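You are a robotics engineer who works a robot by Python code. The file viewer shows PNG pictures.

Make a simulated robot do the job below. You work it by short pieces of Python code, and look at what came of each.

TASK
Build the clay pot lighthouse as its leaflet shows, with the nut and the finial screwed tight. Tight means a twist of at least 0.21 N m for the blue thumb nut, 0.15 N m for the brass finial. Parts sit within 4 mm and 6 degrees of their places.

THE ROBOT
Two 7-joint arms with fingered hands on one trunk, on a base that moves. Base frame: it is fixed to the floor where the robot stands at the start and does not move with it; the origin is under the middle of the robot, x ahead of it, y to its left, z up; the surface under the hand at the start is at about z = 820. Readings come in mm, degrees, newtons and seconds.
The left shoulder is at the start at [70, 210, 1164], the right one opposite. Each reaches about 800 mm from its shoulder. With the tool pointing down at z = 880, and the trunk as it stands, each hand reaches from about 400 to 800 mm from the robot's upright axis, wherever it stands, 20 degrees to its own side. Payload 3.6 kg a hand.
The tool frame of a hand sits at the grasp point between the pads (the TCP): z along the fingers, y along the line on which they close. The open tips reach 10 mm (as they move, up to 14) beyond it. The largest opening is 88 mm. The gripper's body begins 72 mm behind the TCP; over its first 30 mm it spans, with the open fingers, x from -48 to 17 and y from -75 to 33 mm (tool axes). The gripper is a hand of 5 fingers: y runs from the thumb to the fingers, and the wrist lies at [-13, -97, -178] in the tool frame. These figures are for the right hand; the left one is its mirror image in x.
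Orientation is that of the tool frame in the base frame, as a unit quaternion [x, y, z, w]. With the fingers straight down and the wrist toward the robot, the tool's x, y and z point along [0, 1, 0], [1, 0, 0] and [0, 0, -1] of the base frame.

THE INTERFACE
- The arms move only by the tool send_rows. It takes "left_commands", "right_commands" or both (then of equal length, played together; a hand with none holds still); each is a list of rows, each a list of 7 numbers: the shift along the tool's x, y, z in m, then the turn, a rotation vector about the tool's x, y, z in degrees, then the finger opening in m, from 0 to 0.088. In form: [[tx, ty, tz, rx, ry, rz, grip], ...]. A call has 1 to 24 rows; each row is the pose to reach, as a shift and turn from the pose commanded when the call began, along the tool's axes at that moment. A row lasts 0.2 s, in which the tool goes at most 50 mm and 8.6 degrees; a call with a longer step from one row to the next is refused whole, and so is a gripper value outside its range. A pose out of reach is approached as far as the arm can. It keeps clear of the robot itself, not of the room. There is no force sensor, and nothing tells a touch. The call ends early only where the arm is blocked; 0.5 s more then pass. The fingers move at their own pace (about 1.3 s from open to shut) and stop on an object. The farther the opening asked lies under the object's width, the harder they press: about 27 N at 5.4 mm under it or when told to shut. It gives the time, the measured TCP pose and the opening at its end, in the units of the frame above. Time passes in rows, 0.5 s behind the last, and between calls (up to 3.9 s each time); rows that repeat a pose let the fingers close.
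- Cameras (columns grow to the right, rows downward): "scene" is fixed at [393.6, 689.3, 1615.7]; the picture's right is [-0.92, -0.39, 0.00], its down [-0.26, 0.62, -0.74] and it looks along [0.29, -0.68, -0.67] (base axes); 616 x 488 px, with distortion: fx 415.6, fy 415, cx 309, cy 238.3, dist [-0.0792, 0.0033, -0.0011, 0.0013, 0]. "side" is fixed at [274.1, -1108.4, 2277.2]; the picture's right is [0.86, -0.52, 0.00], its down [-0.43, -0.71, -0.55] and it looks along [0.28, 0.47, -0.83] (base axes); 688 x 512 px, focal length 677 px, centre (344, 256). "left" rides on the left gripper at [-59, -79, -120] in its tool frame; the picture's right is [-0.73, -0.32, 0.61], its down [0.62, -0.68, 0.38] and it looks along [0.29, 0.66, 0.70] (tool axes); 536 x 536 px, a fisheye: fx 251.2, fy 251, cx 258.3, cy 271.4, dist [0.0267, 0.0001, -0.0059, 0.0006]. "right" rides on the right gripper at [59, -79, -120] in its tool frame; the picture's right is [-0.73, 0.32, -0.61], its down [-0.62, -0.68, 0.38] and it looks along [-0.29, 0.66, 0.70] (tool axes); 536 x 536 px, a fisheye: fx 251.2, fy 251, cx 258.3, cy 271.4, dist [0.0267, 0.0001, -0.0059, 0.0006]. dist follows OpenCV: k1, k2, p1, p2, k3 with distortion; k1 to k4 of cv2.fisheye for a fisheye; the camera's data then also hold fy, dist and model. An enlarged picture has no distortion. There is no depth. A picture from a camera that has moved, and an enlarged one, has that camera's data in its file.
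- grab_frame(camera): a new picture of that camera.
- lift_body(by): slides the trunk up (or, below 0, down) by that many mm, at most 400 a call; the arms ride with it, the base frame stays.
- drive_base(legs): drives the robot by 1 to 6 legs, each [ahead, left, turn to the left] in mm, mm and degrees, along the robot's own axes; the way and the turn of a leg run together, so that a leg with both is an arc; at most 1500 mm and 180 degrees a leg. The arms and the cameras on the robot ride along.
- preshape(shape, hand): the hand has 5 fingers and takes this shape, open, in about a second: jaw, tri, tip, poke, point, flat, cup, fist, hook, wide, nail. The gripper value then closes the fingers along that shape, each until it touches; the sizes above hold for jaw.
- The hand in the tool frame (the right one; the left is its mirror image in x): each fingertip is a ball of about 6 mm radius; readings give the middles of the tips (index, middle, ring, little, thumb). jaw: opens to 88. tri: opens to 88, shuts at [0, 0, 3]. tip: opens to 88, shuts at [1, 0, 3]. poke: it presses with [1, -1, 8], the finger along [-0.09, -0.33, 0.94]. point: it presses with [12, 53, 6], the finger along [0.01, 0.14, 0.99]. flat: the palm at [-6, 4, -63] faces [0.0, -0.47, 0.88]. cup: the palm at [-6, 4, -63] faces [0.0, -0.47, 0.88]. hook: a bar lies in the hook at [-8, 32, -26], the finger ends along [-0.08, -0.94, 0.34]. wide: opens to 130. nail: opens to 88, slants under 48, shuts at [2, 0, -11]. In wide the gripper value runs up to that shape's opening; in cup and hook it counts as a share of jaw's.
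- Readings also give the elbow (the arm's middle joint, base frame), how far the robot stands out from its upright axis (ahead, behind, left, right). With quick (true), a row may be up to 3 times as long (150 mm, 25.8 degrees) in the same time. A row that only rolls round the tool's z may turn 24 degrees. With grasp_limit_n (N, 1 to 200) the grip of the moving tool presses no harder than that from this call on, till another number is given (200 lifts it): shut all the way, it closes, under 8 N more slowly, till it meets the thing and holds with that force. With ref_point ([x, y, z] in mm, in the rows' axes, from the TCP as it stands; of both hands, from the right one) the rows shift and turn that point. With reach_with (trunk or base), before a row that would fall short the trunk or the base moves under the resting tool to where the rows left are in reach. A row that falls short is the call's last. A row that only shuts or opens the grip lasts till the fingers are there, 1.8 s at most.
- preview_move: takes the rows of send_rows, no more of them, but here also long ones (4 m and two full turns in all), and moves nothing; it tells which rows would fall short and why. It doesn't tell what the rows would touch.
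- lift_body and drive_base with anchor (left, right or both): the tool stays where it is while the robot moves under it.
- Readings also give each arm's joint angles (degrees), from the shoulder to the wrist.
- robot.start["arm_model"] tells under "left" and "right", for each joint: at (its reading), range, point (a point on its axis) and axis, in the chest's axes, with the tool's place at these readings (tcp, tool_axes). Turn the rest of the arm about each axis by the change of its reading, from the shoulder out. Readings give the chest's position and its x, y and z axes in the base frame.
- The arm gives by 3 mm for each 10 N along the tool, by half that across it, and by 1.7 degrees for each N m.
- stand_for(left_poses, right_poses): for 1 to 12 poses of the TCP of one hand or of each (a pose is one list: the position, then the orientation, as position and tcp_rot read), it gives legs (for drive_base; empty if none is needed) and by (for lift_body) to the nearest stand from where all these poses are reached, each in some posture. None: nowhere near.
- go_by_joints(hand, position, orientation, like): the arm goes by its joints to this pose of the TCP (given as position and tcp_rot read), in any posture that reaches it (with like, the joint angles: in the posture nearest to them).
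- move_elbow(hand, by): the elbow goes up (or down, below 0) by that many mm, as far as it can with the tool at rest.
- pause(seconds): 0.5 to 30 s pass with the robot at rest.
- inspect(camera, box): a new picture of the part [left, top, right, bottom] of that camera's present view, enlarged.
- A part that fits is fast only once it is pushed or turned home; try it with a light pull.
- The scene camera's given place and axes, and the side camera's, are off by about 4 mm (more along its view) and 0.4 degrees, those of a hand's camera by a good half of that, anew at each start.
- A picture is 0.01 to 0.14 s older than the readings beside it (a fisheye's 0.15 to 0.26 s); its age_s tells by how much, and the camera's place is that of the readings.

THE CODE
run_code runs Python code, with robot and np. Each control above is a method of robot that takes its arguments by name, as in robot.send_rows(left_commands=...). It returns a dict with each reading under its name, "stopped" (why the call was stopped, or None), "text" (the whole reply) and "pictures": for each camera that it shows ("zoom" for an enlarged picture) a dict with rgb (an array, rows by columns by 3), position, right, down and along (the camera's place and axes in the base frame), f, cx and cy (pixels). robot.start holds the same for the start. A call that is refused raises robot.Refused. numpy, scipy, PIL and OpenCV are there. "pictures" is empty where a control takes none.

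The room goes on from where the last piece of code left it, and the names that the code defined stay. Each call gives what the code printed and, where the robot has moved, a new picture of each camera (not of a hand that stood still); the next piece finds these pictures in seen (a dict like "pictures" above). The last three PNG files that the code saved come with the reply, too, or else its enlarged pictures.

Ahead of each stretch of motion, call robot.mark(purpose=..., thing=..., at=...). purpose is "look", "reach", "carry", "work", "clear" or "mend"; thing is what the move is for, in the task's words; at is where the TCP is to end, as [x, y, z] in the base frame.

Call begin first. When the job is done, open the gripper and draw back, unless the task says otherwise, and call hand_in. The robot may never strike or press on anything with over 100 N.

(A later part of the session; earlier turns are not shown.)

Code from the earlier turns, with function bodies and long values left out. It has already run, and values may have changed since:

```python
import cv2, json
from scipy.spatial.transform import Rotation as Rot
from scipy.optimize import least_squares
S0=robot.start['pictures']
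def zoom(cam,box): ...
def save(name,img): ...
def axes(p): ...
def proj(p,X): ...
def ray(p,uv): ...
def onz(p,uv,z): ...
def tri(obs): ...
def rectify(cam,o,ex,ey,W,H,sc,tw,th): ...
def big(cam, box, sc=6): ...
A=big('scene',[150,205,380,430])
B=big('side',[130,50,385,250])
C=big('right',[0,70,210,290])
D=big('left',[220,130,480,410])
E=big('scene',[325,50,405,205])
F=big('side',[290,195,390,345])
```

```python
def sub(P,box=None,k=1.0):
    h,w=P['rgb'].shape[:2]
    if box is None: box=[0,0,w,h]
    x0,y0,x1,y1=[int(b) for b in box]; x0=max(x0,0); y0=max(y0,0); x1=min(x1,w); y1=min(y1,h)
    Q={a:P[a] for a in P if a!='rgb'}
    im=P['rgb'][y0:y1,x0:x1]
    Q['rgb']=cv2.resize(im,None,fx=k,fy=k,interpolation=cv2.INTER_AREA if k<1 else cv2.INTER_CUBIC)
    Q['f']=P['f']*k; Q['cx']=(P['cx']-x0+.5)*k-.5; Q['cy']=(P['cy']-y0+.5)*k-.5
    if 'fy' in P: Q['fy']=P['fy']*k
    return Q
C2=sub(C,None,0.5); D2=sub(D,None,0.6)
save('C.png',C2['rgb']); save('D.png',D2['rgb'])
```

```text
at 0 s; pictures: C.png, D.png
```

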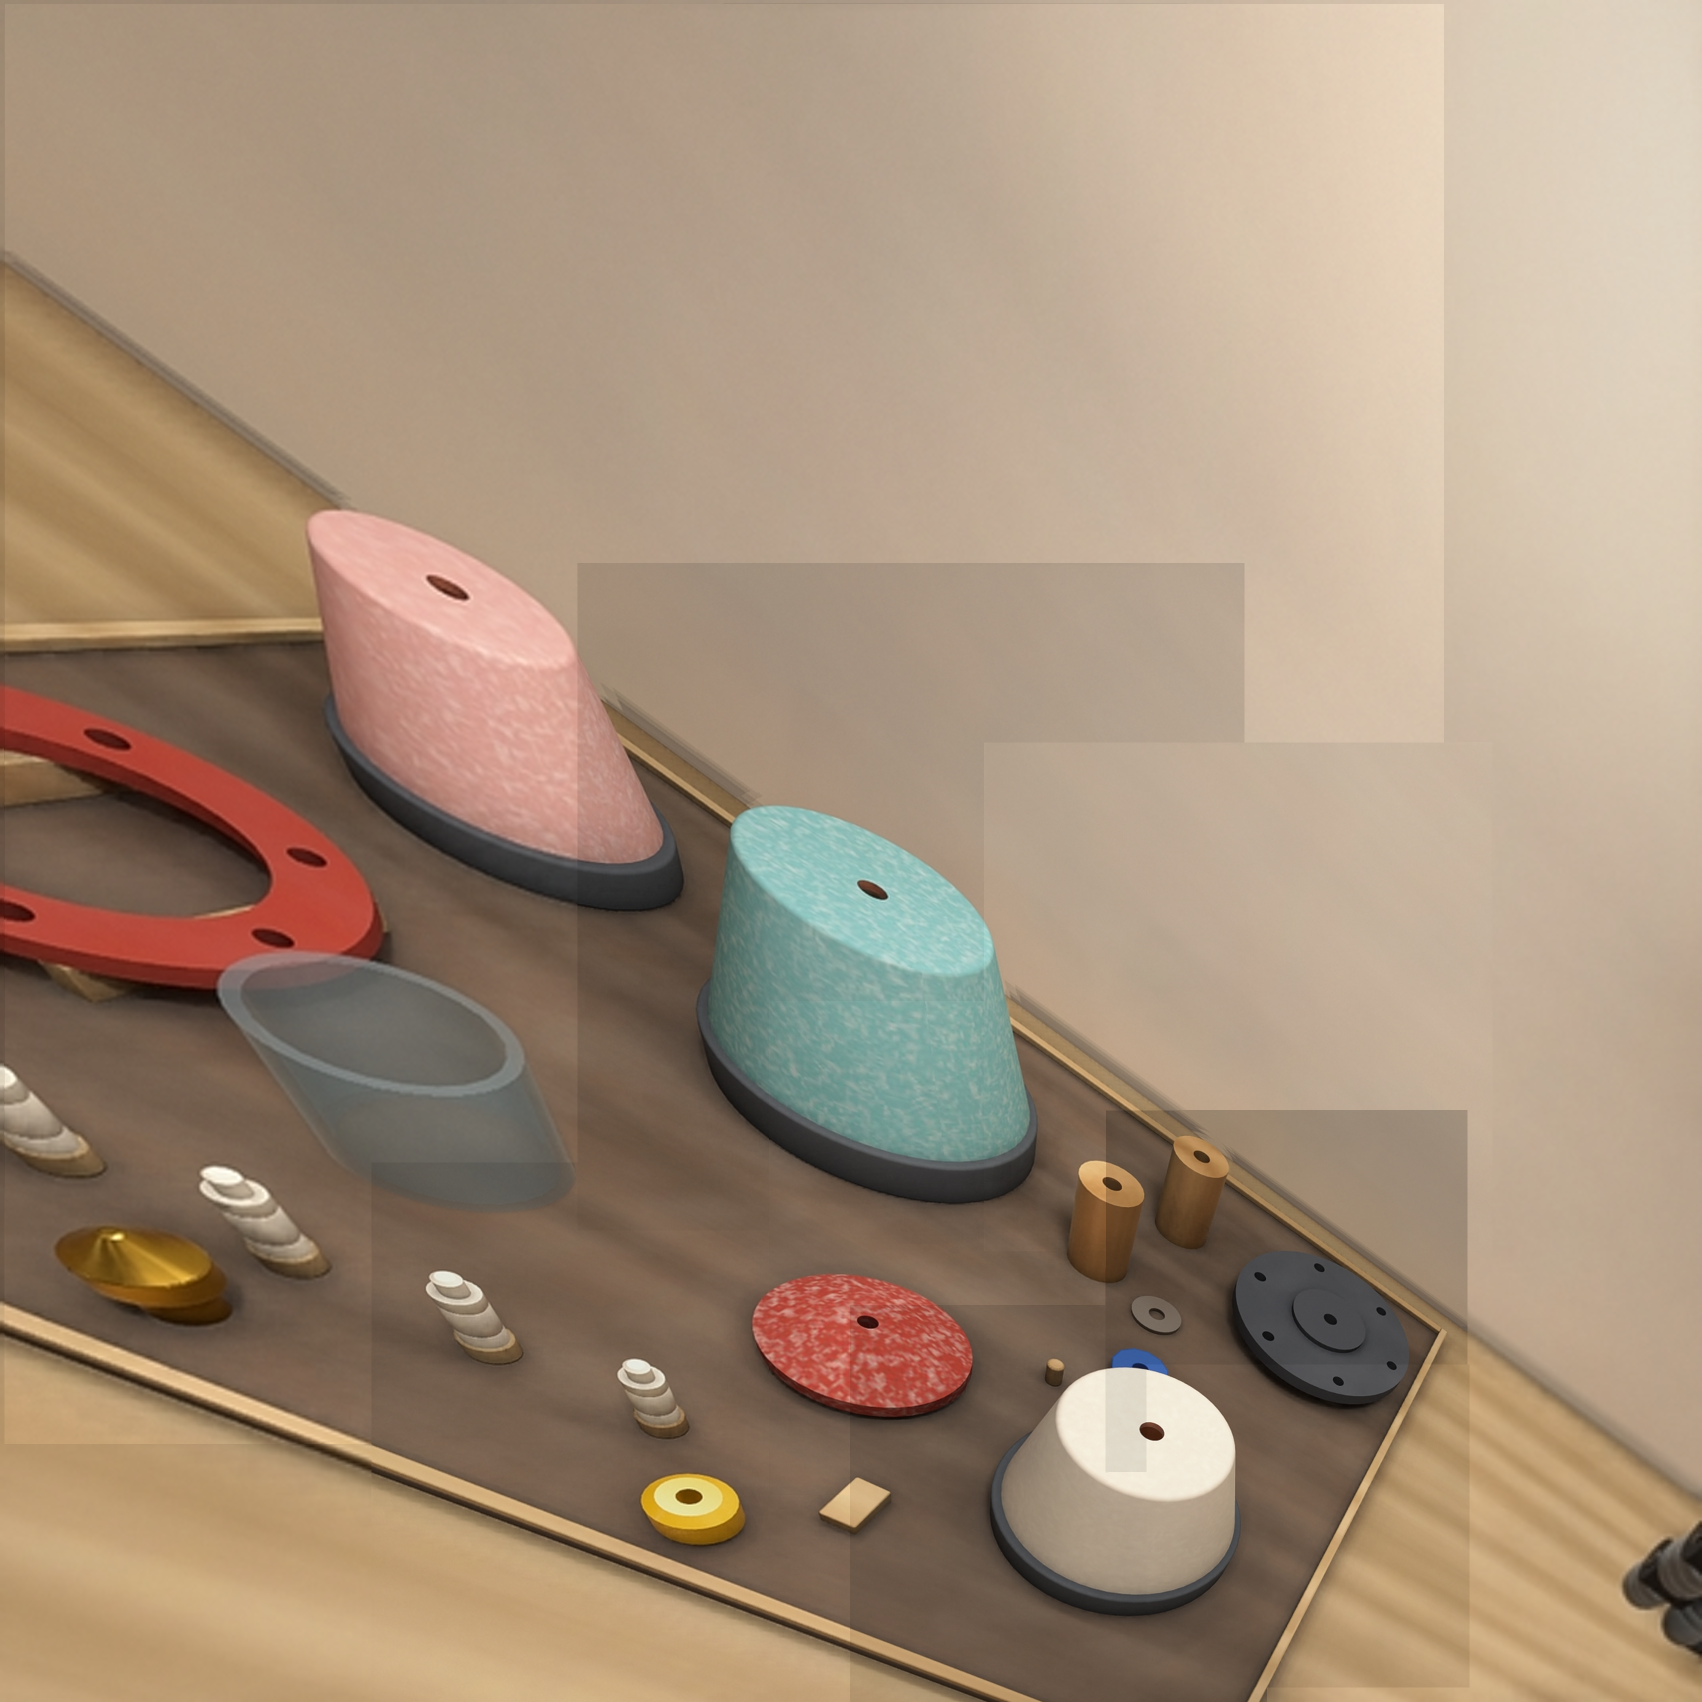

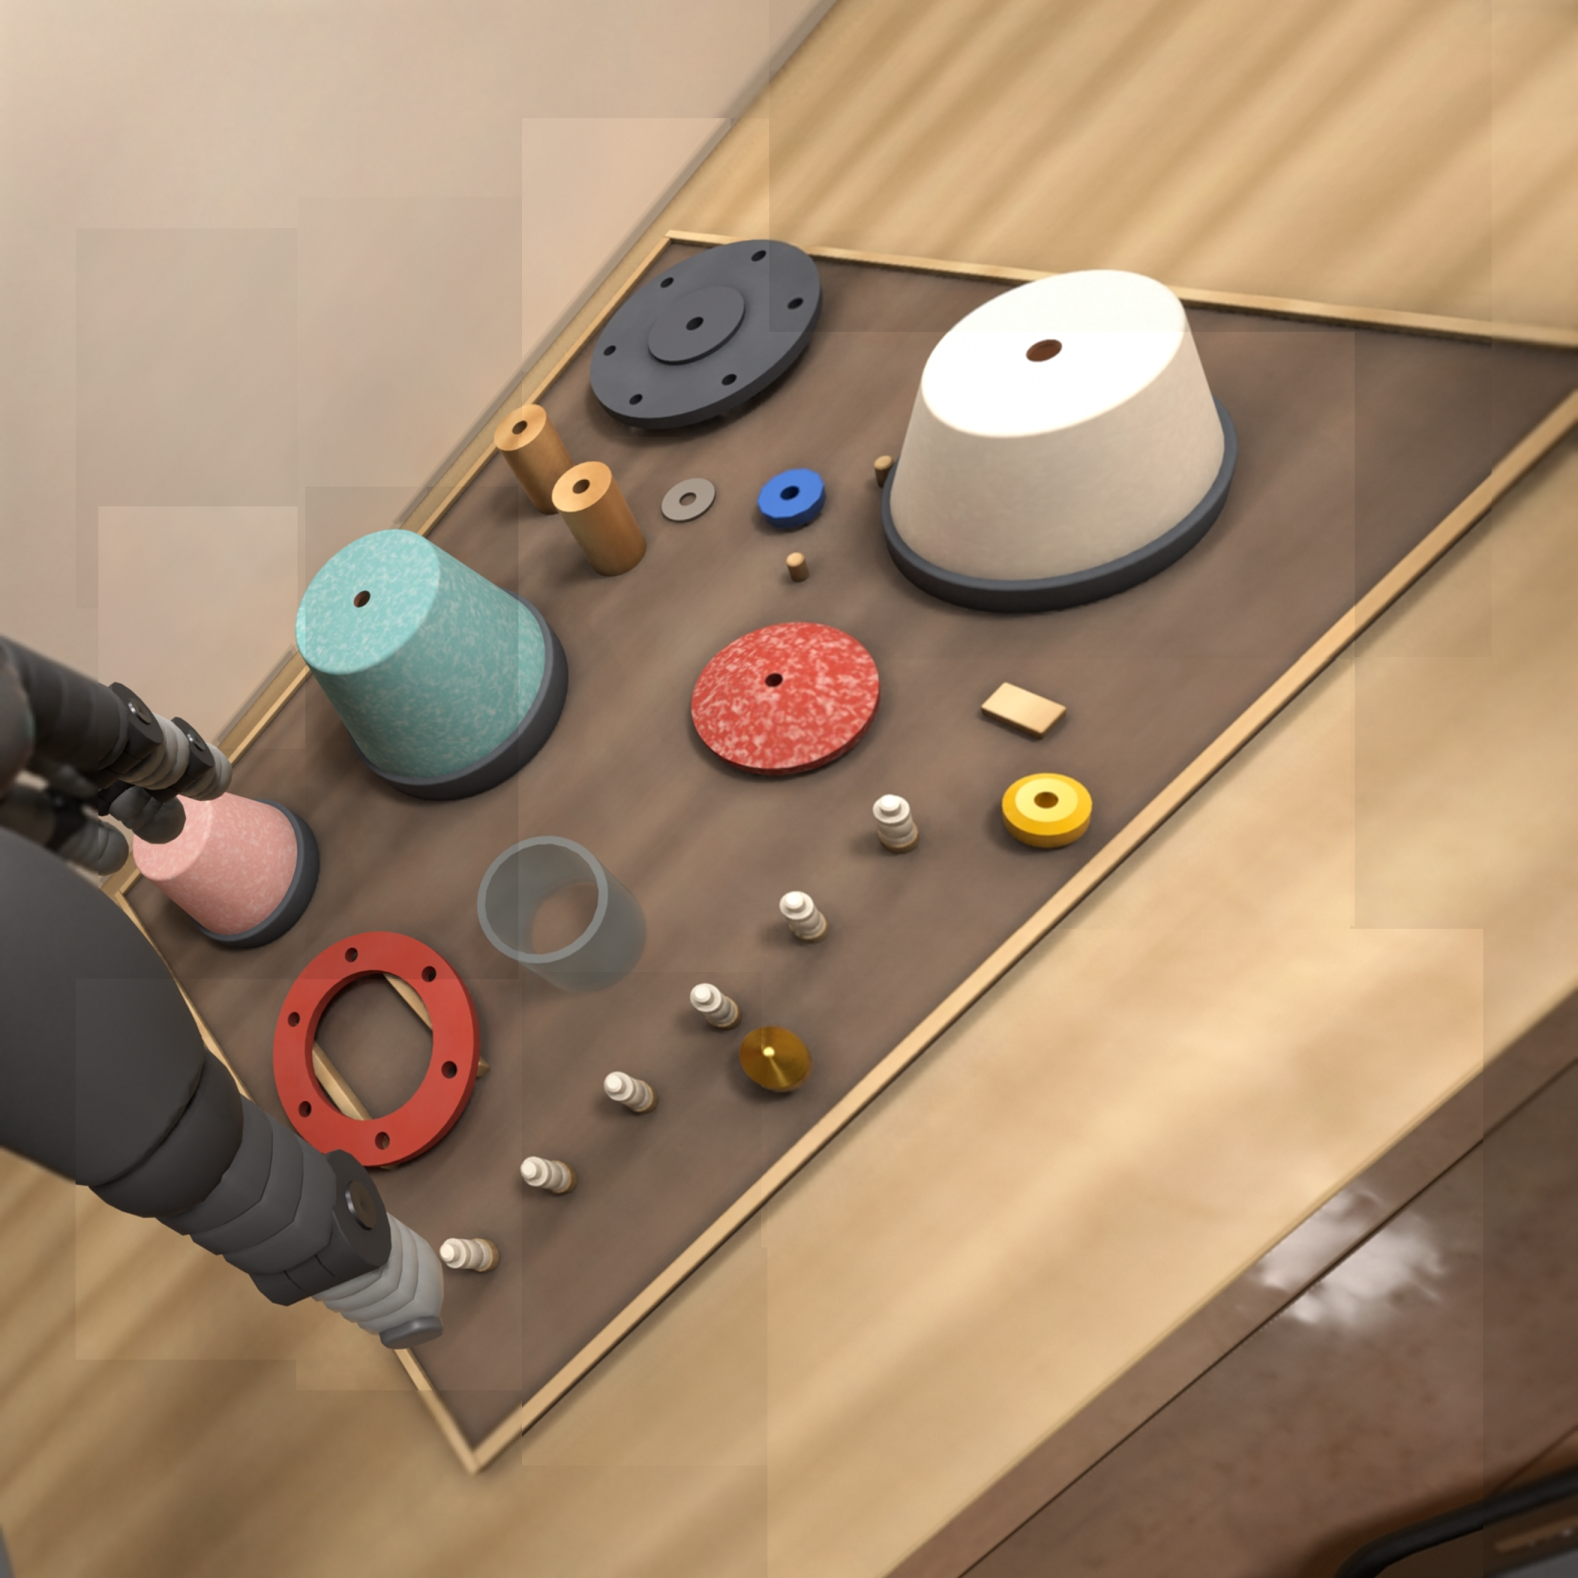

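```python
from scipy import ndimage as ndi
def blob(P,uv,R=22,show=False):
    im=P['rgb'].astype(float); x,y=int(round(uv[0])),int(round(uv[1]))
    x0,y0=max(x-R,0),max(y-R,0); pa=im[y0:y+R+1,x0:x+R+1]
    pa=cv2.resize(pa,None,fx=4,fy=4,interpolation=cv2.INTER_CUBIC)
    cx,cy=(x-x0)*4+2,(y-y0)*4+2
    yy,xx=np.mgrid[:pa.shape[0],:pa.shape[1]]; rr=np.hypot(xx-cx,yy-cy)
    bg=np.median(pa[(rr>R*4*.8)&(rr<R*4)],0); fg=np.median(pa[rr<10],0)
    t=((pa-bg)@(fg-bg))/((fg-bg)@(fg-bg))
    lab,n=ndi.label(t>0.5); l=lab[cy,cx]
    m=ndi.binary_fill_holes(lab==l).astype(np.uint8)
    c=max(cv2.findContours(m,cv2.RETR_EXTERNAL,cv2.CHAIN_APPROX_NONE)[0],key=len)
    (ex_,ey_),(a,b),ang=cv2.fitEllipse(cv2.convexHull(c)) if len(cv2.convexHull(c))>5 else cv2.fitEllipse(c)
    return np.array([x0+(ex_+.5)/4-.5,y0+(ey_+.5)/4-.5]),(a/4,b/4)
raw={
'A':dict(teal=(650,425),pink=(381,874),sp1=(668,246),sp2=(811,301),deck=(801,145),d0=(834,81),d1=(910,127),d2=(880,201),d3=(768,227),d4=(691,176),d5=(727,104),nut=(1014,309),roof=(1129,473),lamp=(1409,511),r0=(908,949),r1=(1017,1040),r2=(979,1188),r3=(820,1239),r4=(711,1136),r5=(760,993)),
'B':dict(pink=(648,109),teal=(817,279),sp1=(1108,472),sp2=(971,523),deck=(1238,677),d0=(1314,745),d1=(1204,764),d2=(1130,702),d3=(1164,622),d4=(1270,603),d5=(1345,664),nut=(949,743),white=(830,785),r4=(451,289),r5=(513,343),r0=(472,415),r1=(366,432),r2=(305,377),r3=(348,306)),
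'C2':dict(pink=(447,587),teal=(872,889),sp1=(1201,1156),sp2=(1112,1184),deck=(1330,1319),d0=(1391,1365),d1=(1338,1381),d2=(1268,1336),d3=(1260,1276),d4=(1319,1267),d5=(1381,1311),white=(1152,1431),roof=(868,1322),lamp=(689,1496),r4=(108,739),r5=(307,857),r0=(273,938)),
'D2':dict(teal=(362,598),sp1=(519,427),sp2=(581,486),deck=(695,323),d0=(758,255),d1=(795,303),d2=(729,379),d3=(636,399),d4=(609,350),d5=(666,282),nut=(790,493),white=(1044,350),roof=(774,680),lamp=(1046,799),r5=(351,955),r0=(429,974),r1=(449,1069),r2=(382,1140),r3=(305,1109),r4=(294,1019))}
man={'A':dict(washer=(885,335.5),p1=(1314,533),p2=(1293,643),p3=(1269,764),p4=(1244,893),p5=(1216,1037),p6=(1186,1194),fin=(1356,791)),
'B':dict(washer=(1017.5,678.5),p6=(184,415),p5=(249,475)),
'C2':dict(washer=(1157,1314),p1=(636,1366),p2=(446,1279),p3=(223,1175),fin=(117,1237)),
'D2':dict(washer=(688,498.5),p1=(890,804),p2=(795,901),p3=(703,994),p4=(614,1082),p5=(528,1168),p6=(447,1251),fin=(768,1052)),
'E':dict(tip=(645,83),foot=(578.5,772)),'F':dict(tip=(588,77),foot=(592.5,622))}
CAMOF=dict(A='scene',B='side',C2='right',D2='left',E='scene',F='side')
OBS=[]
for k,d in raw.items():
    P=globals()[k]
    for n,uv in d.items():
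        q,s=blob(P,uv,R=32 if (k=='C2' and n in('pink','r4','r5','r0')) else 22)
        if np.linalg.norm(q-uv)>2.5: print('far',k,n,q,uv,s); q=np.array(uv,float)
        OBS.append((CAMOF[k],{a:P[a] for a in P if a!='rgb'},n,q,1.0))
for k,d in man.items():
    for n,uv in d.items(): OBS.append((CAMOF[k],{a:globals()[k][a] for a in globals()[k] if a!='rgb'},n,np.array(uv,float),1.5))
CAL={c:np.zeros(6) for c in ('scene','side','left','right')}
def cor(P,cam,c=None):
    c=CAL[cam] if c is None else c
    Q=dict(P); M=axes(P); U,_,Vt=np.linalg.svd(M); M=U@Vt
    Q['position']=np.array(P['position'])+c[:3]@M
    M2=Rot.from_rotvec(np.radians(c[3:])).as_matrix().T@M
    Q['right'],Q['down'],Q['along']=M2; return Q
for n in sorted(set(o[2] for o in OBS)):
    ob=[(o[1],o[3]) for o in OBS if o[2]==n]; X,e=tri(ob); print(n,X.round(1),e)
```

```text
d0 [888.1 -79.2 864.5] [4.67, 2.08, 4.74, 5.4]
d1 [840.1 -63.8 864.6] [4.22, 2.07, 4.63, 5.28]
d2 [829.5 -14.5 864.5] [3.68, 2.33, 4.66, 4.77]
d3 [867.   19.4 864.2] [3.57, 2.64, 4.74, 4.35]
d4 [915.1   3.9 864.1] [4.0, 2.61, 4.83, 4.5]
d5 [925.6 -45.4 864.2] [4.55, 2.33, 4.88, 5.02]
deck [877.6 -29.9 868.3] [4.13, 2.36, 4.76, 4.89]
fin [530.5 196.3 871.5] [2.38, 1.74, 3.48]
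foot [ 678.6 -408.4  867.8] [0.83, 0.83]
lamp [557.6  58.8 860.1] [3.23, 2.12, 4.7]
nut [750.   15.9 857.2] [2.91, 1.33, 3.34]
p1 [582.3  99.6 879.4] [2.73, 2.06, 4.04]
p2 [571.2 150.6 879.2] [2.16, 1.82, 3.32]
p3 [560.5 202.  878.8] [1.67, 1.29, 2.41]
p4 [549.1 253.9 882.1] [1.5, 1.5]
p5 [538.  305.9 884.1] [2.15, 1.52, 2.65]
p6 [526.9 357.  883.8] [2.33, 2.5, 3.67]
pink [790.7 383.2 929. ] [0.58, 4.24, 4.03]
r0 [649.  306.3 861.8] [0.5, 4.21, 3.79, 0.65]
r1 [600.4 322.4 864.6] [1.68, 1.84, 2.47]
r2 [590.  371.7 864. ] [1.89, 2.51, 3.34]
r3 [627.4 405.6 863.6] [1.62, 2.97, 3.61]
r4 [676.  389.8 861. ] [0.53, 4.93, 3.33, 1.81]
r5 [686.5 340.3 861.4] [0.31, 4.51, 3.64, 0.96]
roof [663.7  89.  865.9] [2.66, 2.38, 4.16]
sp1 [874.2  80.7 903. ] [3.34, 3.19, 4.68, 3.83]
sp2 [804.7  85.1 903.2] [2.79, 3.08, 4.65, 3.58]
teal [795.6 208.2 957.6] [1.97, 3.95, 4.11, 2.37]
tip [ 679.9 -409.6 1225.2] [0.19, 0.19]
washer [799.8  40.3 843.7] [2.71, 2.75, 4.62, 4.07]
white [671.6 -41.1 930.2] [3.22, 4.58, 2.11]
at 0 s; pictures: none, as the robot has not moved
```

```python
CAMS=['scene','side','left','right']
PRI={'scene':[4,4,7,.4,.4,.4],'side':[4,4,7,.4,.4,.4],'left':[2.2,2.2,3,.25,.25,.25],'right':[2.2,2.2,3,.25,.25,.25]}
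LEVEL=[['d0','d1','d2','d3','d4','d5'],['r0','r1','r2','r3','r4','r5'],['p1','p2','p3','p4','p5','p6'],['sp1','sp2']]
VERT=[('tip','foot')]
TOOLOBS=[]
PT={}
def ba(verbose=True):
    names=sorted(set(o[2] for o in OBS)); idx={n:i for i,n in enumerate(names)}
    X0=np.array([PT[n] if n in PT else tri([(o[1],o[3]) for o in OBS if o[2]==n])[0] for n in names])
    def res(x,detail=False):
        cal={c:x[6*i:6*i+6] for i,c in enumerate(CAMS)}; X=x[24:].reshape(-1,3); r=[]
        cache={}
        for cam,P,n,uv,s in OBS:
            key=(cam,tuple(P['position']),tuple(P['along']))
            if key not in cache:
                Q=cor(P,cam,cal[cam]); cache[key]=(Q['position'],axes(Q))
            o,M=cache[key]; c=M@(X[idx[n]]-o)
            v=np.array([(uv[0]-P['cx'])/P['f'],(uv[1]-P['cy'])/P['f'],1]); v/=np.linalg.norm(v)
            e=c-v*(c@v)
            r+=list(e/(0.3*s))
        nob=len(r)
        for c in CAMS: r+=list(cal[c]/PRI[c])
        for L in LEVEL:
            z=np.array([X[idx[n],2] for n in L]); r+=list((z-z.mean())/0.2)
        for a,b in VERT: r+=list((X[idx[a],:2]-X[idx[b],:2])/0.5)
        return (np.array(r),nob) if detail else np.array(r)
    x0=np.concatenate([np.concatenate([CAL[c] for c in CAMS]),X0.ravel()])
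    s=least_squares(res,x0,loss='soft_l1',f_scale=2.0)
    for i,c in enumerate(CAMS): CAL[c]=s.x[6*i:6*i+6].copy()
    for n in names: PT[n]=s.x[24:].reshape(-1,3)[idx[n]].copy()
    r,nob=res(s.x,True); e=np.linalg.norm(r[:nob].reshape(-1,3),axis=1)*np.array([.3*o[4] for o in OBS])
    if verbose:
        for c in CAMS: print(c,CAL[c].round(2),'rms',np.sqrt(np.mean([x*x for x,o in zip(e,OBS) if o[0]==c])).round(2))
        for x,o in zip(e,OBS):
            if x>0.7: print('  big',o[0],o[2],x.round(2))
    return s
s=ba()
for n in sorted(PT): print(n,PT[n].round(1))
```

```text
scene [ 0.05 -0.98  6.71 -0.5  -0.32  0.02] rms 0.16
side [ 0.92  2.39 -3.53 -0.13  0.17 -0.13] rms 0.12
left [-0.23 -0.59 -2.88 -0.08  0.01  0.27] rms 0.22
right [-2.19 -1.13  0.74  0.12  0.24 -0.08] rms 0.13
d0 [894.8 -80.1 855.1]
d1 [846.3 -64.5 855. ]
d2 [835.6 -14.7 855. ]
d3 [873.3  19.4 855. ]
d4 [921.7   3.8 855.1]
d5 [932.5 -45.9 855.1]
deck [884.  -30.3 859. ]
fin [532.6 198.8 865. ]
foot [ 685.7 -408.9  850.6]
lamp [560.2  60.2 852.6]
nut [755.9  13.9 844.9]
p1 [585.  101.3 872.4]
p2 [573.8 152.8 872.5]
p3 [562.9 204.7 872.4]
p4 [552.  255.9 872.5]
p5 [541.  307.8 872.4]
p6 [529.7 359.5 872.5]
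pink [794.6 385.3 921.7]
r0 [652.8 308.9 852.8]
r1 [604.4 324.5 852.7]
r2 [593.6 374.4 852.7]
r3 [631.4 408.5 852.8]
r4 [679.8 392.9 852.8]
r5 [690.5 343.1 852.8]
roof [667.4  90.7 858.7]
sp1 [880.1  81.2 894.8]
sp2 [810.2  85.7 894.8]
teal [800.2 209.6 950.6]
tip [ 686.  -408.6 1211.4]
washer [805.7  40.5 833.8]
white [673.8 -43.6 925.6]
at 0 s; pictures: none, as the robot has not moved
```

```python
def sil(P,cam,uv,c):
    o,v=ray(cor(P,cam),uv); t=((np.array(c[:2])-o[:2])@v[:2])/(v[:2]@v[:2]); X=o+t*v
    return round(float(np.linalg.norm(X[:2]-c[:2])),1),round(float(X[2]),1)
def rad_at(P,cam,uv,c,z):
    X=onz(cor(P,cam),uv,z); return round(float(np.linalg.norm(X[:2]-c[:2])),1)
def z_at(P,cam,uv,c,r,near=True):
    o,v=ray(cor(P,cam),uv); d=o[:2]-c[:2]; a=v[:2]@v[:2]; b=d@v[:2]; cc=d@d-r*r; D_=b*b-a*cc
    t=(-b+(-1 if near else 1)*np.sqrt(D_))/a; return round(float((o+t*v)[2]),1)
def circ(c,r,z,n=120):
    a=np.linspace(0,2*np.pi,n); return np.stack([c[0]+r*np.cos(a),c[1]+r*np.sin(a),np.full(n,z)],1)
def draw(P,cam,curves,img=None,col=(0,255,0)):
    im=np.ascontiguousarray(P['rgb'].copy() if img is None else img); Q=cor(P,cam)
    for cv_ in curves:
        q=proj(Q,cv_)
        if len(q)==1: cv2.drawMarker(im,(int(round(q[0,0])),int(round(q[0,1]))),col,cv2.MARKER_CROSS,12,1)
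        else: cv2.polylines(im,[np.round(q*16).astype(np.int32)],False,col,1,cv2.LINE_AA,4)
    return im
p=PT
print('teal',[sil(B,'side',u,p['teal']) for u in [(722,280),(913,275),(707,410),(970,400),(696,440),(980,435)]])
print('white',[sil(B,'side',u,p['white']) for u in [(917,780),(724,890),(968,875),(717,905),(979,895)]])
print('pink',[sil(B,'side',u,p['pink']) for u in [(583,112),(715,105),(576,225),(760,210),(569,235),(767,215)]])
print('sp1',[sil(B,'side',u,p['sp1']) for u in [(1074,473),(1143,473),(1080,565),(1147,565)]])
print('sp2',[sil(B,'side',u,p['sp2']) for u in [(936,524),(1006,524),(947,615),(1014,615)]])
print('sp bottoms',z_at(B,'side',(1114,591),p['sp1'],14),z_at(B,'side',(981,642),p['sp2'],14),z_at(A,'scene',(826,434),p['sp2'],14))
print('deck',[sil(B,'side',u,p['deck']) for u in [(1104,690),(1372,688),(1182,677),(1294,677)]])
print('washer',[sil(B,'side',u,p['washer']) for u in [(988,679),(1047,679),(1008,679)]])
print('nut',[sil(B,'side',u,p['nut']) for u in [(917,745),(981,745),(939,743)]])
print('roof',[sil(A,'scene',u,p['roof']) for u in [(1033,497),(1227,497),(1119,473)]])
print('lamp',[sil(A,'scene',u,p['lamp']) for u in [(1375,520),(1441,520),(1400,511)]])
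print('fin',[sil(A,'scene',u,p['fin']) for u in [(1319,810),(1390,812),(1330,850),(1374,850)]])
print('post',[sil(A,'scene',u,p['p6']) for u in [(1175,1196),(1197,1196),(1166,1208),(1205,1208),(1163,1255),(1207,1255)]])
p['ring']=np.mean([p['r%d'%i] for i in range(6)],0)
print('ring',p['ring'],[sil(B,'side',u,p['ring']) for u in [(282,372),(538,350),(328,368),(492,355)]],[np.linalg.norm(p['r%d'%i]-p['ring']).round(1) for i in range(6)],[np.linalg.norm((p['d%d'%i]-p['deck'])[:2]).round(1) for i in range(6)])
print('glass',tri([(cor(A,'scene'),(1054,737)),(cor(B,'side'),(487,476)),(cor(D2,'left'),(543,899))]))
print('rod',[sil(F,'side',u,p['tip']) for u in [(580,90),(596.5,90),(581,160),(596.5,160),(578,220),(600.5,220),(580,300),(601,300),(360,640),(826,640)]])
print('rodz',[sil(F,'side',u,p['tip']) for u in [(588,112),(589,207),(589,234)]],[sil(E,'scene',u,p['tip']) for u in [(642,122),(629,245),(627,278)]])
```

```text
teal [(43.1, 957.2), (44.5, 947.3), (59.9, 877.8), (65.2, 865.0), (67.5, 859.7), (68.4, 841.2)]
white [(37.5, 922.0), (52.7, 867.6), (54.7, 854.1), (57.0, 858.4), (58.6, 839.3)]
pink [(31.1, 925.7), (32.6, 918.9), (45.1, 856.3), (46.8, 849.2), (49.5, 850.7), (49.9, 845.5)]
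sp1 [(15.7, 895.8), (16.3, 893.6), (15.9, 833.6), (16.1, 831.3)]
sp2 [(16.0, 896.7), (16.1, 892.7), (15.5, 834.8), (16.0, 830.7)]
sp bottoms 829.3 829.2 829.7
deck [(61.6, 855.0), (62.0, 852.9), (25.5, 860.1), (26.0, 858.6)]
washer [(13.6, 835.7), (13.8, 832.3), (4.4, 834.4)]
nut [(14.4, 846.1), (14.7, 841.5), (4.3, 845.8)]
roof [(38.5, 848.0), (39.2, 845.8), (3.9, 859.0)]
lamp [(12.9, 844.9), (13.0, 849.4), (3.4, 851.8)]
fin [(12.3, 851.7), (12.6, 855.4), (7.4, 826.9), (8.4, 830.2)]
post [(3.1, 871.4), (3.6, 871.6), (5.9, 863.5), (6.1, 863.8), (6.9, 831.0), (7.0, 831.5)]
ring [642.09549535 358.71556027 852.76489216] [(60.3, 864.1), (62.1, 844.2), (38.6, 859.2), (39.7, 845.8)] [np.float64(50.9), np.float64(50.9), np.float64(50.9), np.float64(50.9), np.float64(50.9), np.float64(50.9)] [np.float64(50.9), np.float64(50.9), np.float64(50.9), np.float64(50.9), np.float64(50.9), np.float64(50.9)]
glass (array([632.36987883, 233.49680475, 887.69759925]), [0.27, 0.99, 0.91])
rod [(2.7, 1204.8), (2.8, 1204.7), (2.6, 1165.6), (2.7, 1165.5), (3.8, 1130.5), (4.0, 1130.4), (3.5, 1081.2), (4.0, 1081.1), (93.9, 855.7), (94.7, 852.9)]
rodz [(0.1, 1192.6), (0.0, 1138.1), (0.1, 1122.0)] [(0.3, 1194.4), (0.1, 1138.9), (0.5, 1123.4)]
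at 0 s; pictures: none, as the robot has not moved
```

```python
sd=cor(S0['side'],'side'); sc_=cor(S0['scene'],'scene')
print('table edge',[onz(sd,u,826).round(0) for u in [(48,92),(200,250),(365,420),(455,512)]],[onz(sc_,u,826).round(0) for u in [(395,480),(404,280),(410,110)]])
print('wall line',[onz(sd,u,826).round(0) for u in [(195,17),(380,163),(490,243)]])
print('counter',tri([(sd,(325,421)),(sc_,(440,134))]),[onz(sd,u,900).round(0) for u in [(325,421),(222,512),(410,512)]])
print('robot base',[onz(sd,u,280).round(0) for u in [(135,340),(178,410),(160,440),(50,480)]])
# shelf edge: intersection of two planes
def plane(P,u1,u2):
    o,a=ray(P,u1); _,b=ray(P,u2); n=np.cross(a,b); n/=np.linalg.norm(n); return n,n@o
n1,d1=plane(sd,(322,3),(688,262)); n2,d2=plane(sc_,(0,160),(222,0))
for y in (400,0,-400):
    print('shelf',np.linalg.solve(np.array([n1,n2,[0,1,0]]),[d1,d2,y]).round(0))
print('frame knob',tri([(cor(E,'scene'),(607,224)),(cor(F,'side'),(1061,676))]))
G={'teal':[(43,950.6),(64.5,847),(68,847),(68,831),(5,950.6)],'white':[(36.5,925.6),(55,845),(58.3,845),(58.3,831),(5,925.6)],'pink':[(31,921.7),(46.5,845),(49.6,845),(49.6,831),(5,921.7)],
'sp1':[(16,894.8),(16,831),(4.7,894.8)],'sp2':[(16,894.8),(16,831),(4.7,894.8)],'deck':[(61.8,855),(61.8,846),(25.7,859),(25.7,855),(4.6,859)],'washer':[(13.7,833.8),(13.7,831),(4.5,833.8)],'nut':[(14.5,845),(14.5,831),(4.3,845)],
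'roof':[(39,848),(39,839),(3.9,858.7)],'lamp':[(13,849),(13,834),(8.5,852.6),(3.4,852.6)],'fin':[(12.5,853),(12.5,845),(8,831)],'ring':[(61.3,852.8),(61.3,845.8),(39,852.8)],'glass':[(31,887),(31,831),(27.5,887)],'p6':[(3.4,872.5),(6,866),(7,838),(7,831)],'p5':[(3.4,872.5),(6,866),(7,838),(7,831)]}
PT['glass']=np.array([632.4,233.5,887.5])
cur=[circ(PT[n],r,z) for n in G for r,z in G[n]]
save('A.png',draw(A,'scene',cur)); save('B.png',draw(B,'side',cur))
```

```text
table edge [array([306., 680., 826.]), array([462., -90., 826.]), array([ 586., -694.,  826.]), array([ 641., -955.,  826.])] [array([351., 419., 826.]), array([453., -43., 826.]), array([ 657., -989.,  826.])]
wall line [array([838., 778., 826.]), array([1021.,  -80.,  826.]), array([1118., -458.,  826.])]
counter (array([ 494.04803533, -675.71029613,  907.11491816]), [1.68, 1.68]) [array([ 497., -673.,  900.]), array([ 232., -728.,  900.]), array([ 547., -917.,  900.])]
robot base [array([203.,  79., 280.]), array([ 228., -213.,  280.]), array([ 144., -272.,  280.]), array([-174., -218.,  280.])]
shelf [ 691.  400. 1482.]
shelf [ 766.    0. 1487.]
shelf [ 841. -400. 1493.]
frame knob (array([ 752.86758395, -612.64879309, 1059.71212061]), [0.8, 0.8])
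at 0 s; pictures: A.png, B.png
```

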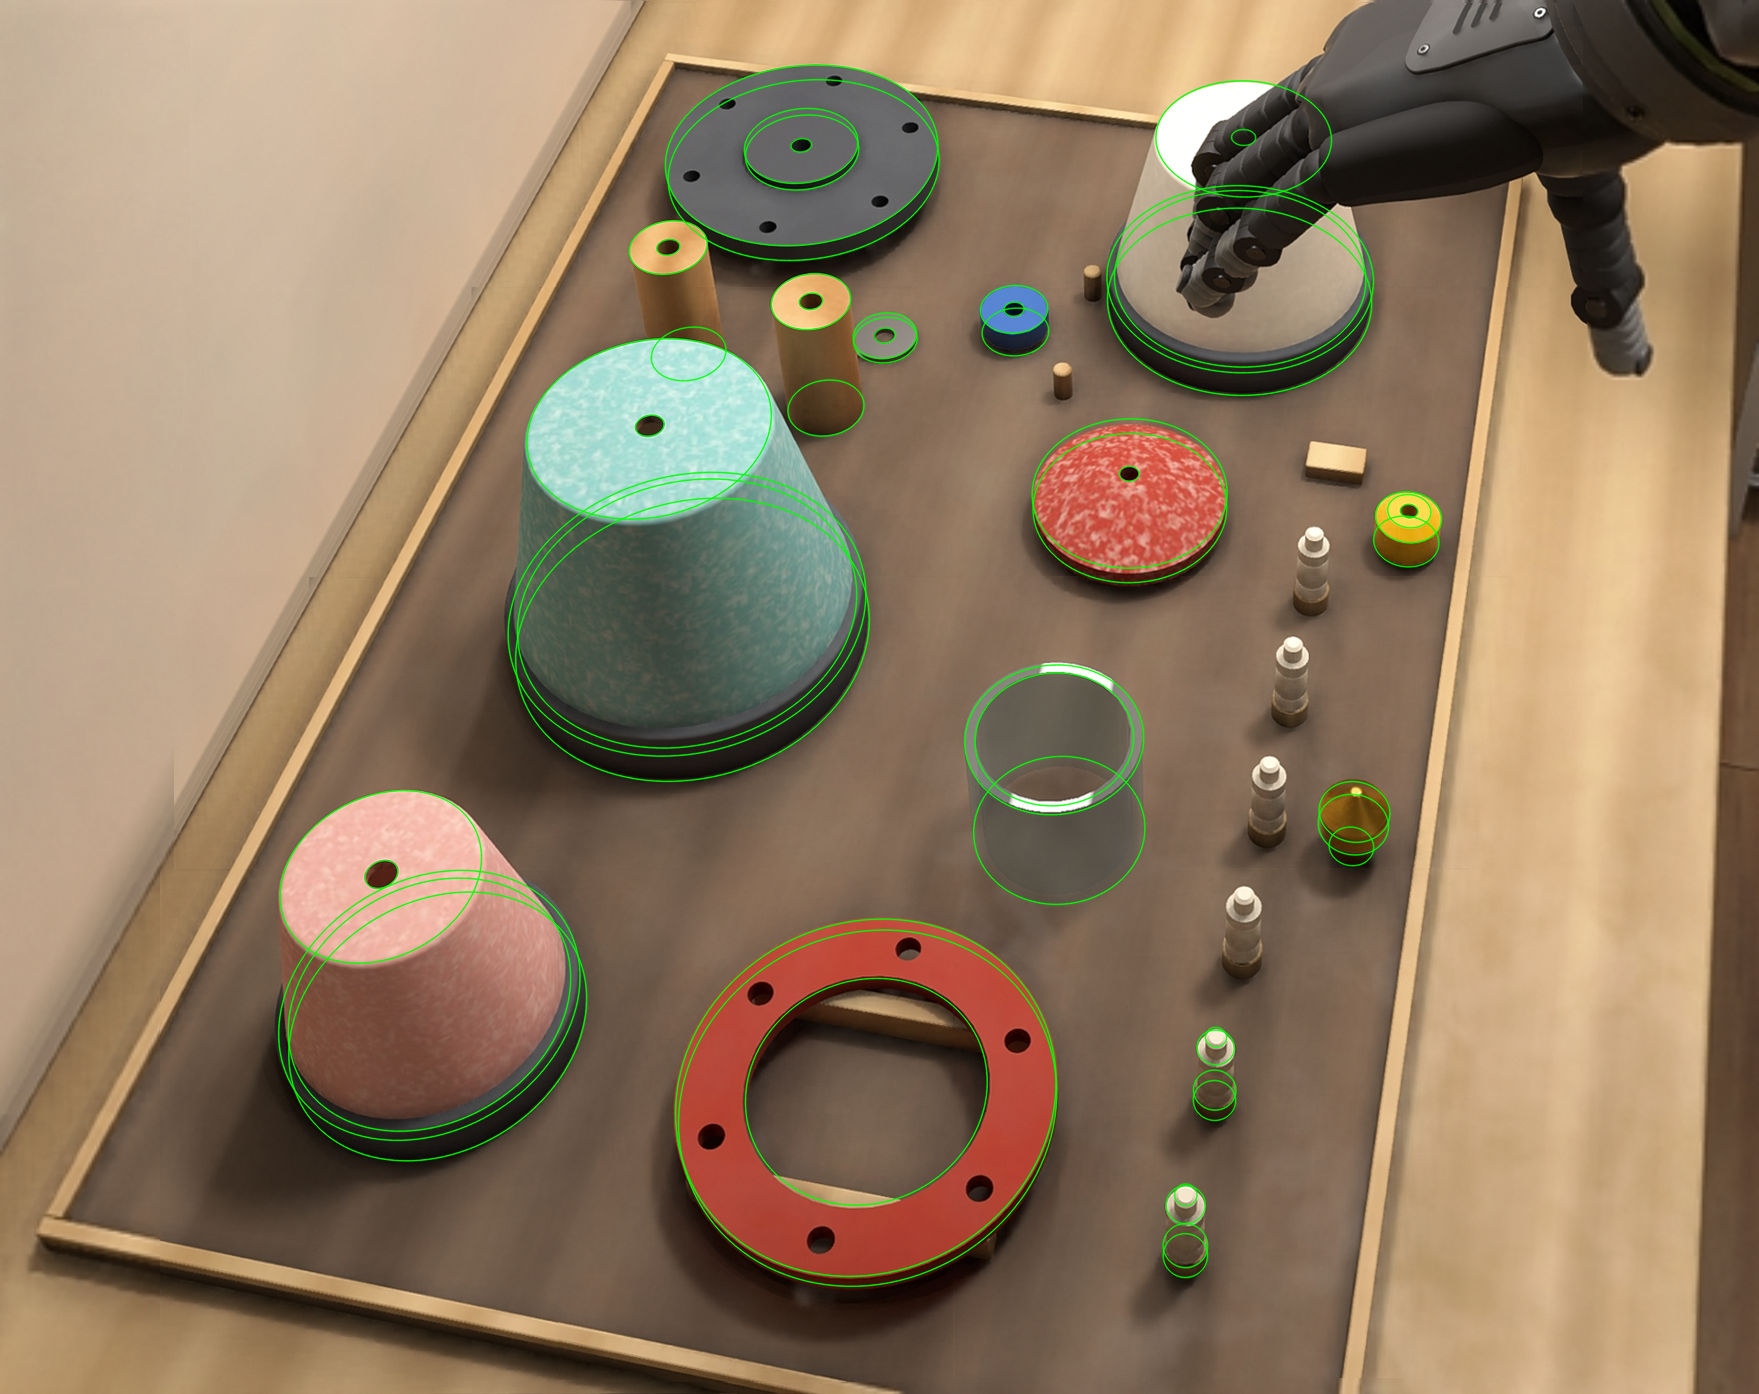

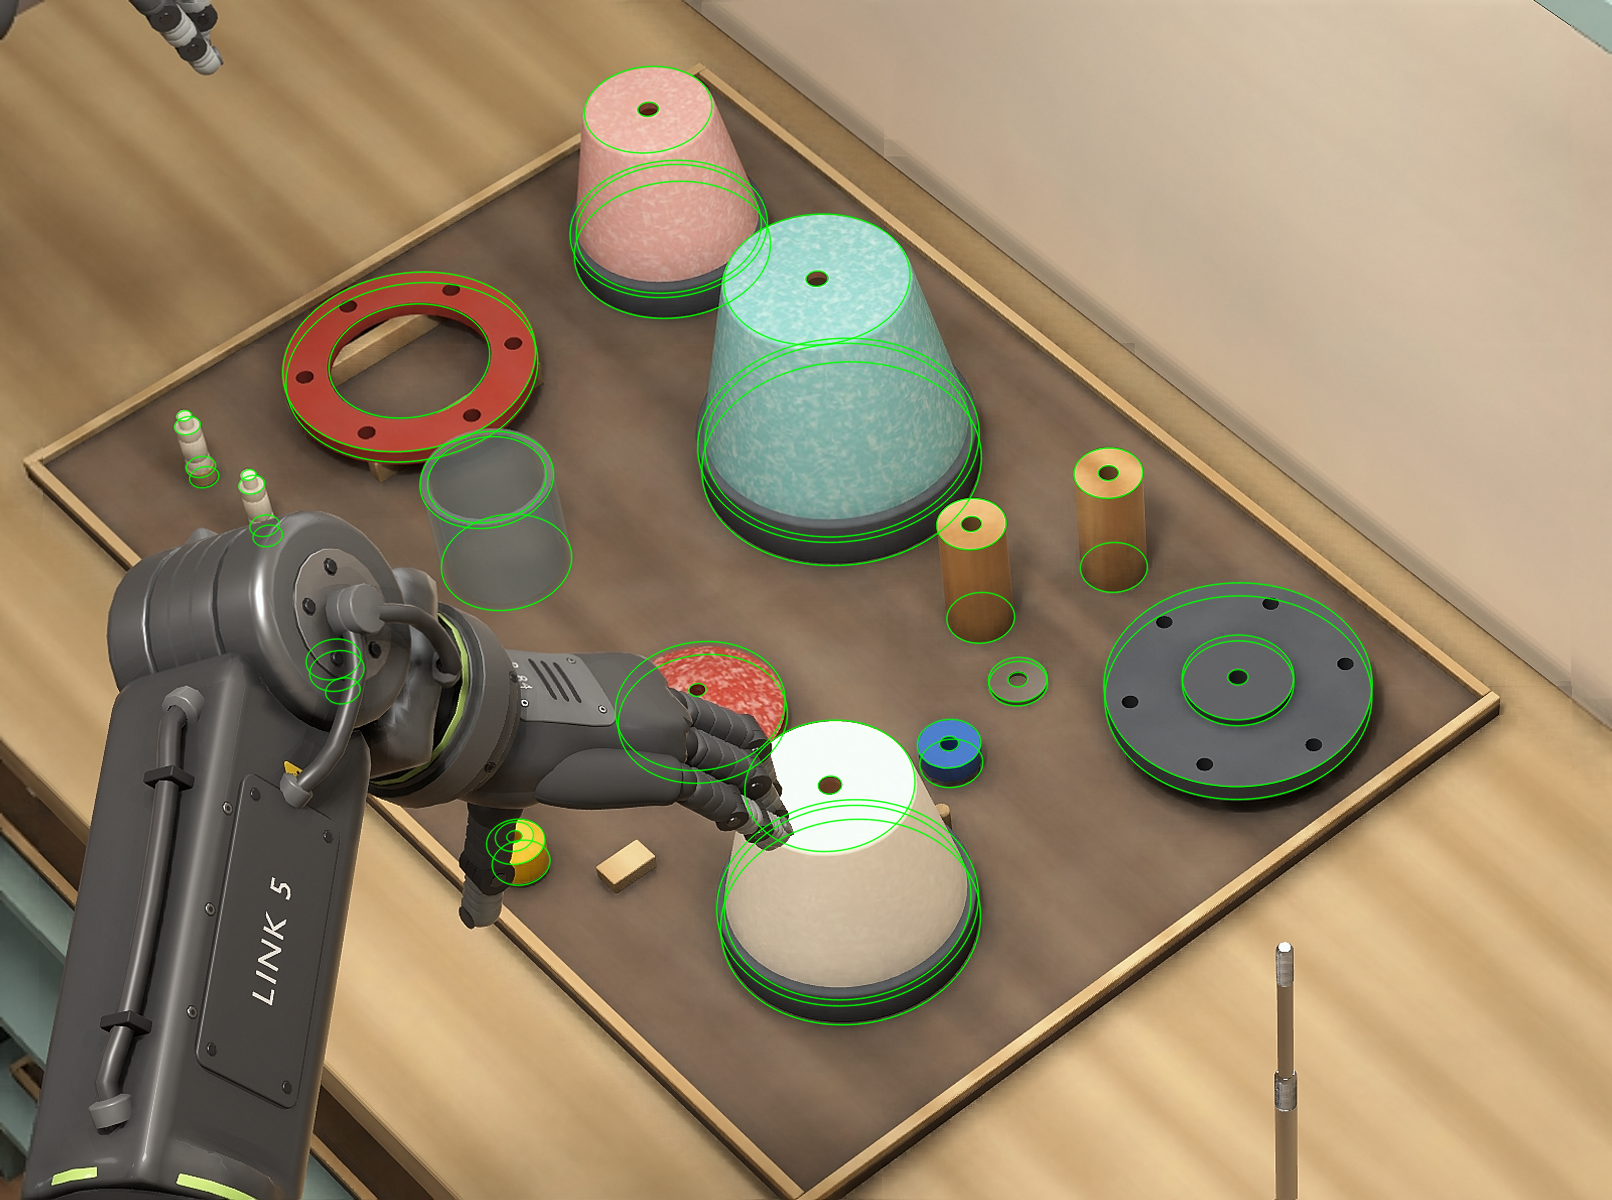

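```python
AM=robot.start['arm_model']
def rodr(a,t):
    K=np.array([[0,-a[2],a[1]],[a[2],0,-a[0]],[-a[1],a[0],0]]); return np.eye(3)+np.sin(t)*K+(1-np.cos(t))*K@K
for h in AM:
    m=AM[h]; m['A']=np.array(m['axis']); m['A']/=np.linalg.norm(m['A'],axis=1)[:,None]; m['P']=np.array(m['point']); m['Rg']=np.array(m['range'])
    U,_,Vt=np.linalg.svd(np.array(m['tool_axes']).T); m['R0']=U@Vt
def fk(h,q):
    m=AM[h]; R=np.eye(3); t=np.zeros(3); ax=[]; pt=[]
    for i in range(7):
        ax.append(R@m['A'][i]); pt.append(R@m['P'][i]+t)
        Ri=rodr(m['A'][i],np.radians(q[i]-m['at'][i])); t=R@(m['P'][i]-Ri@m['P'][i])+t; R=R@Ri
    return R@np.array(m['tcp'])+t,R@m['R0'],np.array(ax),np.array(pt)
def Rz(d): return Rot.from_euler('z',d,degrees=True).as_matrix()
def ori(yaw,tilt=0,pitch=0,hand='right'):
    # yaw 0: fingers down, wrist toward -x. tilt: about tool y, index side turned upward
    R0=np.array([[0,1,0],[1,0,0],[0,0,-1.]]).T
    s=1 if hand=='right' else -1
    return Rz(yaw)@R0@Rot.from_euler('x',pitch,degrees=True).as_matrix()@Rot.from_euler('y',s*tilt,degrees=True).as_matrix()
print(ori(0,30).round(2))
def ik(h,p,R,stand,q0,it=60):
    Rb=Rz(stand[2]); pc=Rb.T@(np.array(p)-[stand[0],stand[1],stand[3]]); Rc=Rb.T@R
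    q=np.array(q0,float); Rg=AM[h]['Rg']; mid=Rg.mean(1); hw=(Rg[:,1]-Rg[:,0])/2
    for k in range(it):
        t,Rt,ax,pt=fk(h,q); e=np.concatenate([(pc-t)/300,Rot.from_matrix(Rc@Rt.T).as_rotvec()])
        J=np.vstack([np.cross(ax,t-pt).T/300,ax.T])
        u=(q-mid)/hw
        Jp=J.T@np.linalg.inv(J@J.T+1e-3*np.eye(6)); g=-u**7*0.25*(k<it-12)
        dq=Jp@e+(np.eye(7)-Jp@J)@g
        n=np.abs(dq).max(); dq*=min(1,0.3/n) if n>0 else 1
        q=np.clip(q+np.degrees(dq),Rg[:,0],Rg[:,1])
    t,Rt,ax,pt=fk(h,q); err=np.linalg.norm(pc-t)+np.degrees(Rot.from_matrix(Rc@Rt.T).magnitude())*3
    marg=np.minimum(q-Rg[:,0],Rg[:,1]-q).min()
    return q,err,marg,(Rb@pt.T).T+[stand[0],stand[1],stand[3]]
def uv2xy(u,v): return Rz(12.3)[:2,:2]@[u,v]
def scan(p,tilt,stand,h='right',yaws=range(-150,91,15),q0=None):
    out=''
    for y in yaws:
        q,err,marg,pt=ik(h,p,ori(y,tilt,hand=h),stand,AM[h]['at'] if q0 is None else q0,40)
        out+=' %3d'%marg if err<2 else '   .'
    return out
import time
t0=time.time()
st=(*uv2xy(140,100),12.3,1164)
print('%-18s'%'', ''.join('%4d'%y for y in range(-150,91,15)))
for n,p_,tl_ in [('teal',(800,210,925),45),('teal',(800,210,925),60),('rod hi',(686,-409,1315),45),('rod hi',(686,-409,1315),60),('rod lo',(686,-409,945),45),('rod lo',(686,-409,945),60),('pink',(795,385,900),45),('pink',(795,385,900),30),('deck',(884,-30,850),30),('deck',(884,-30,850),0),('rod',(686,-409,1220),0),('rod',(686,-409,1220),30),('nut',(686,-409,1135),30),('ring',(642,359,850),0),('p6',(530,360,860),0),('p6',(530,360,860),30)]:
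    print('%-12s %4d '%(n,tl_),scan(p_,tl_,st))
print(time.time()-t0)
```

```text
[[ 0.    1.    0.  ]
 [ 0.87  0.    0.5 ]
 [ 0.5   0.   -0.87]]
                   -150-135-120-105 -90 -75 -60 -45 -30 -15   0  15  30  45  60  75  90
teal           45     .   .   .   .   .   .   .   6  20  38  54  50  30   .   .   .   .
teal           60     .   .   .   .   .   0   5  15  30  49  56  46  17   .   .   .   .
rod hi         45     .   .   .   .   .   .   .   .   .   .   .   .   .   .   .   .   .
rod hi         60     .   .   .   .   .   3   9   8   0   .   .   .   .   .   .   .   .
rod lo         45     .   .   .   5  21  35  37  36  20   .   .   .   .   .   .   .   .
rod lo         60     .   .   .   .   1   7  14   8   .   9   .   .   .   .   .   .   .
pink           45     .   .   .   .   .   .   .   .  12  18  20   .   .   .   .   .   .
pink           30     .   .   .   .   .   .   .   .   .   6   9   .   .   .   .   .   .
deck           30     .   .   .   .   8  11  20  32  45  48  31   .   .   .   .   .   .
deck            0     .   .   .   .   .   .   .   .  23  30  37  36  21   .   .   .   .
rod             0     .   .   .   .   .   .   .   .   .   .   .   .   .   .   .   .   .
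rod            30     .   .   .   .   .   .   .   .   .   .   .   .   .   .   .   .   .
nut            30     .   .   .   .   .   .   7  12  11   5   .   .   .   .   .   .   .
ring            0     .   .   .   .   .   .   .   .   .   4   9  15  22  27  29  28  26
p6              0     .   .   .   .   .   .   .   .   .   1   6   9  14  20  27  32  32
p6             30     .   .   .   .   .   .   .   .   .   .   6  18  33  40  38  34  21
7.920427322387695
at 0 s; pictures: none, as the robot has not moved
```

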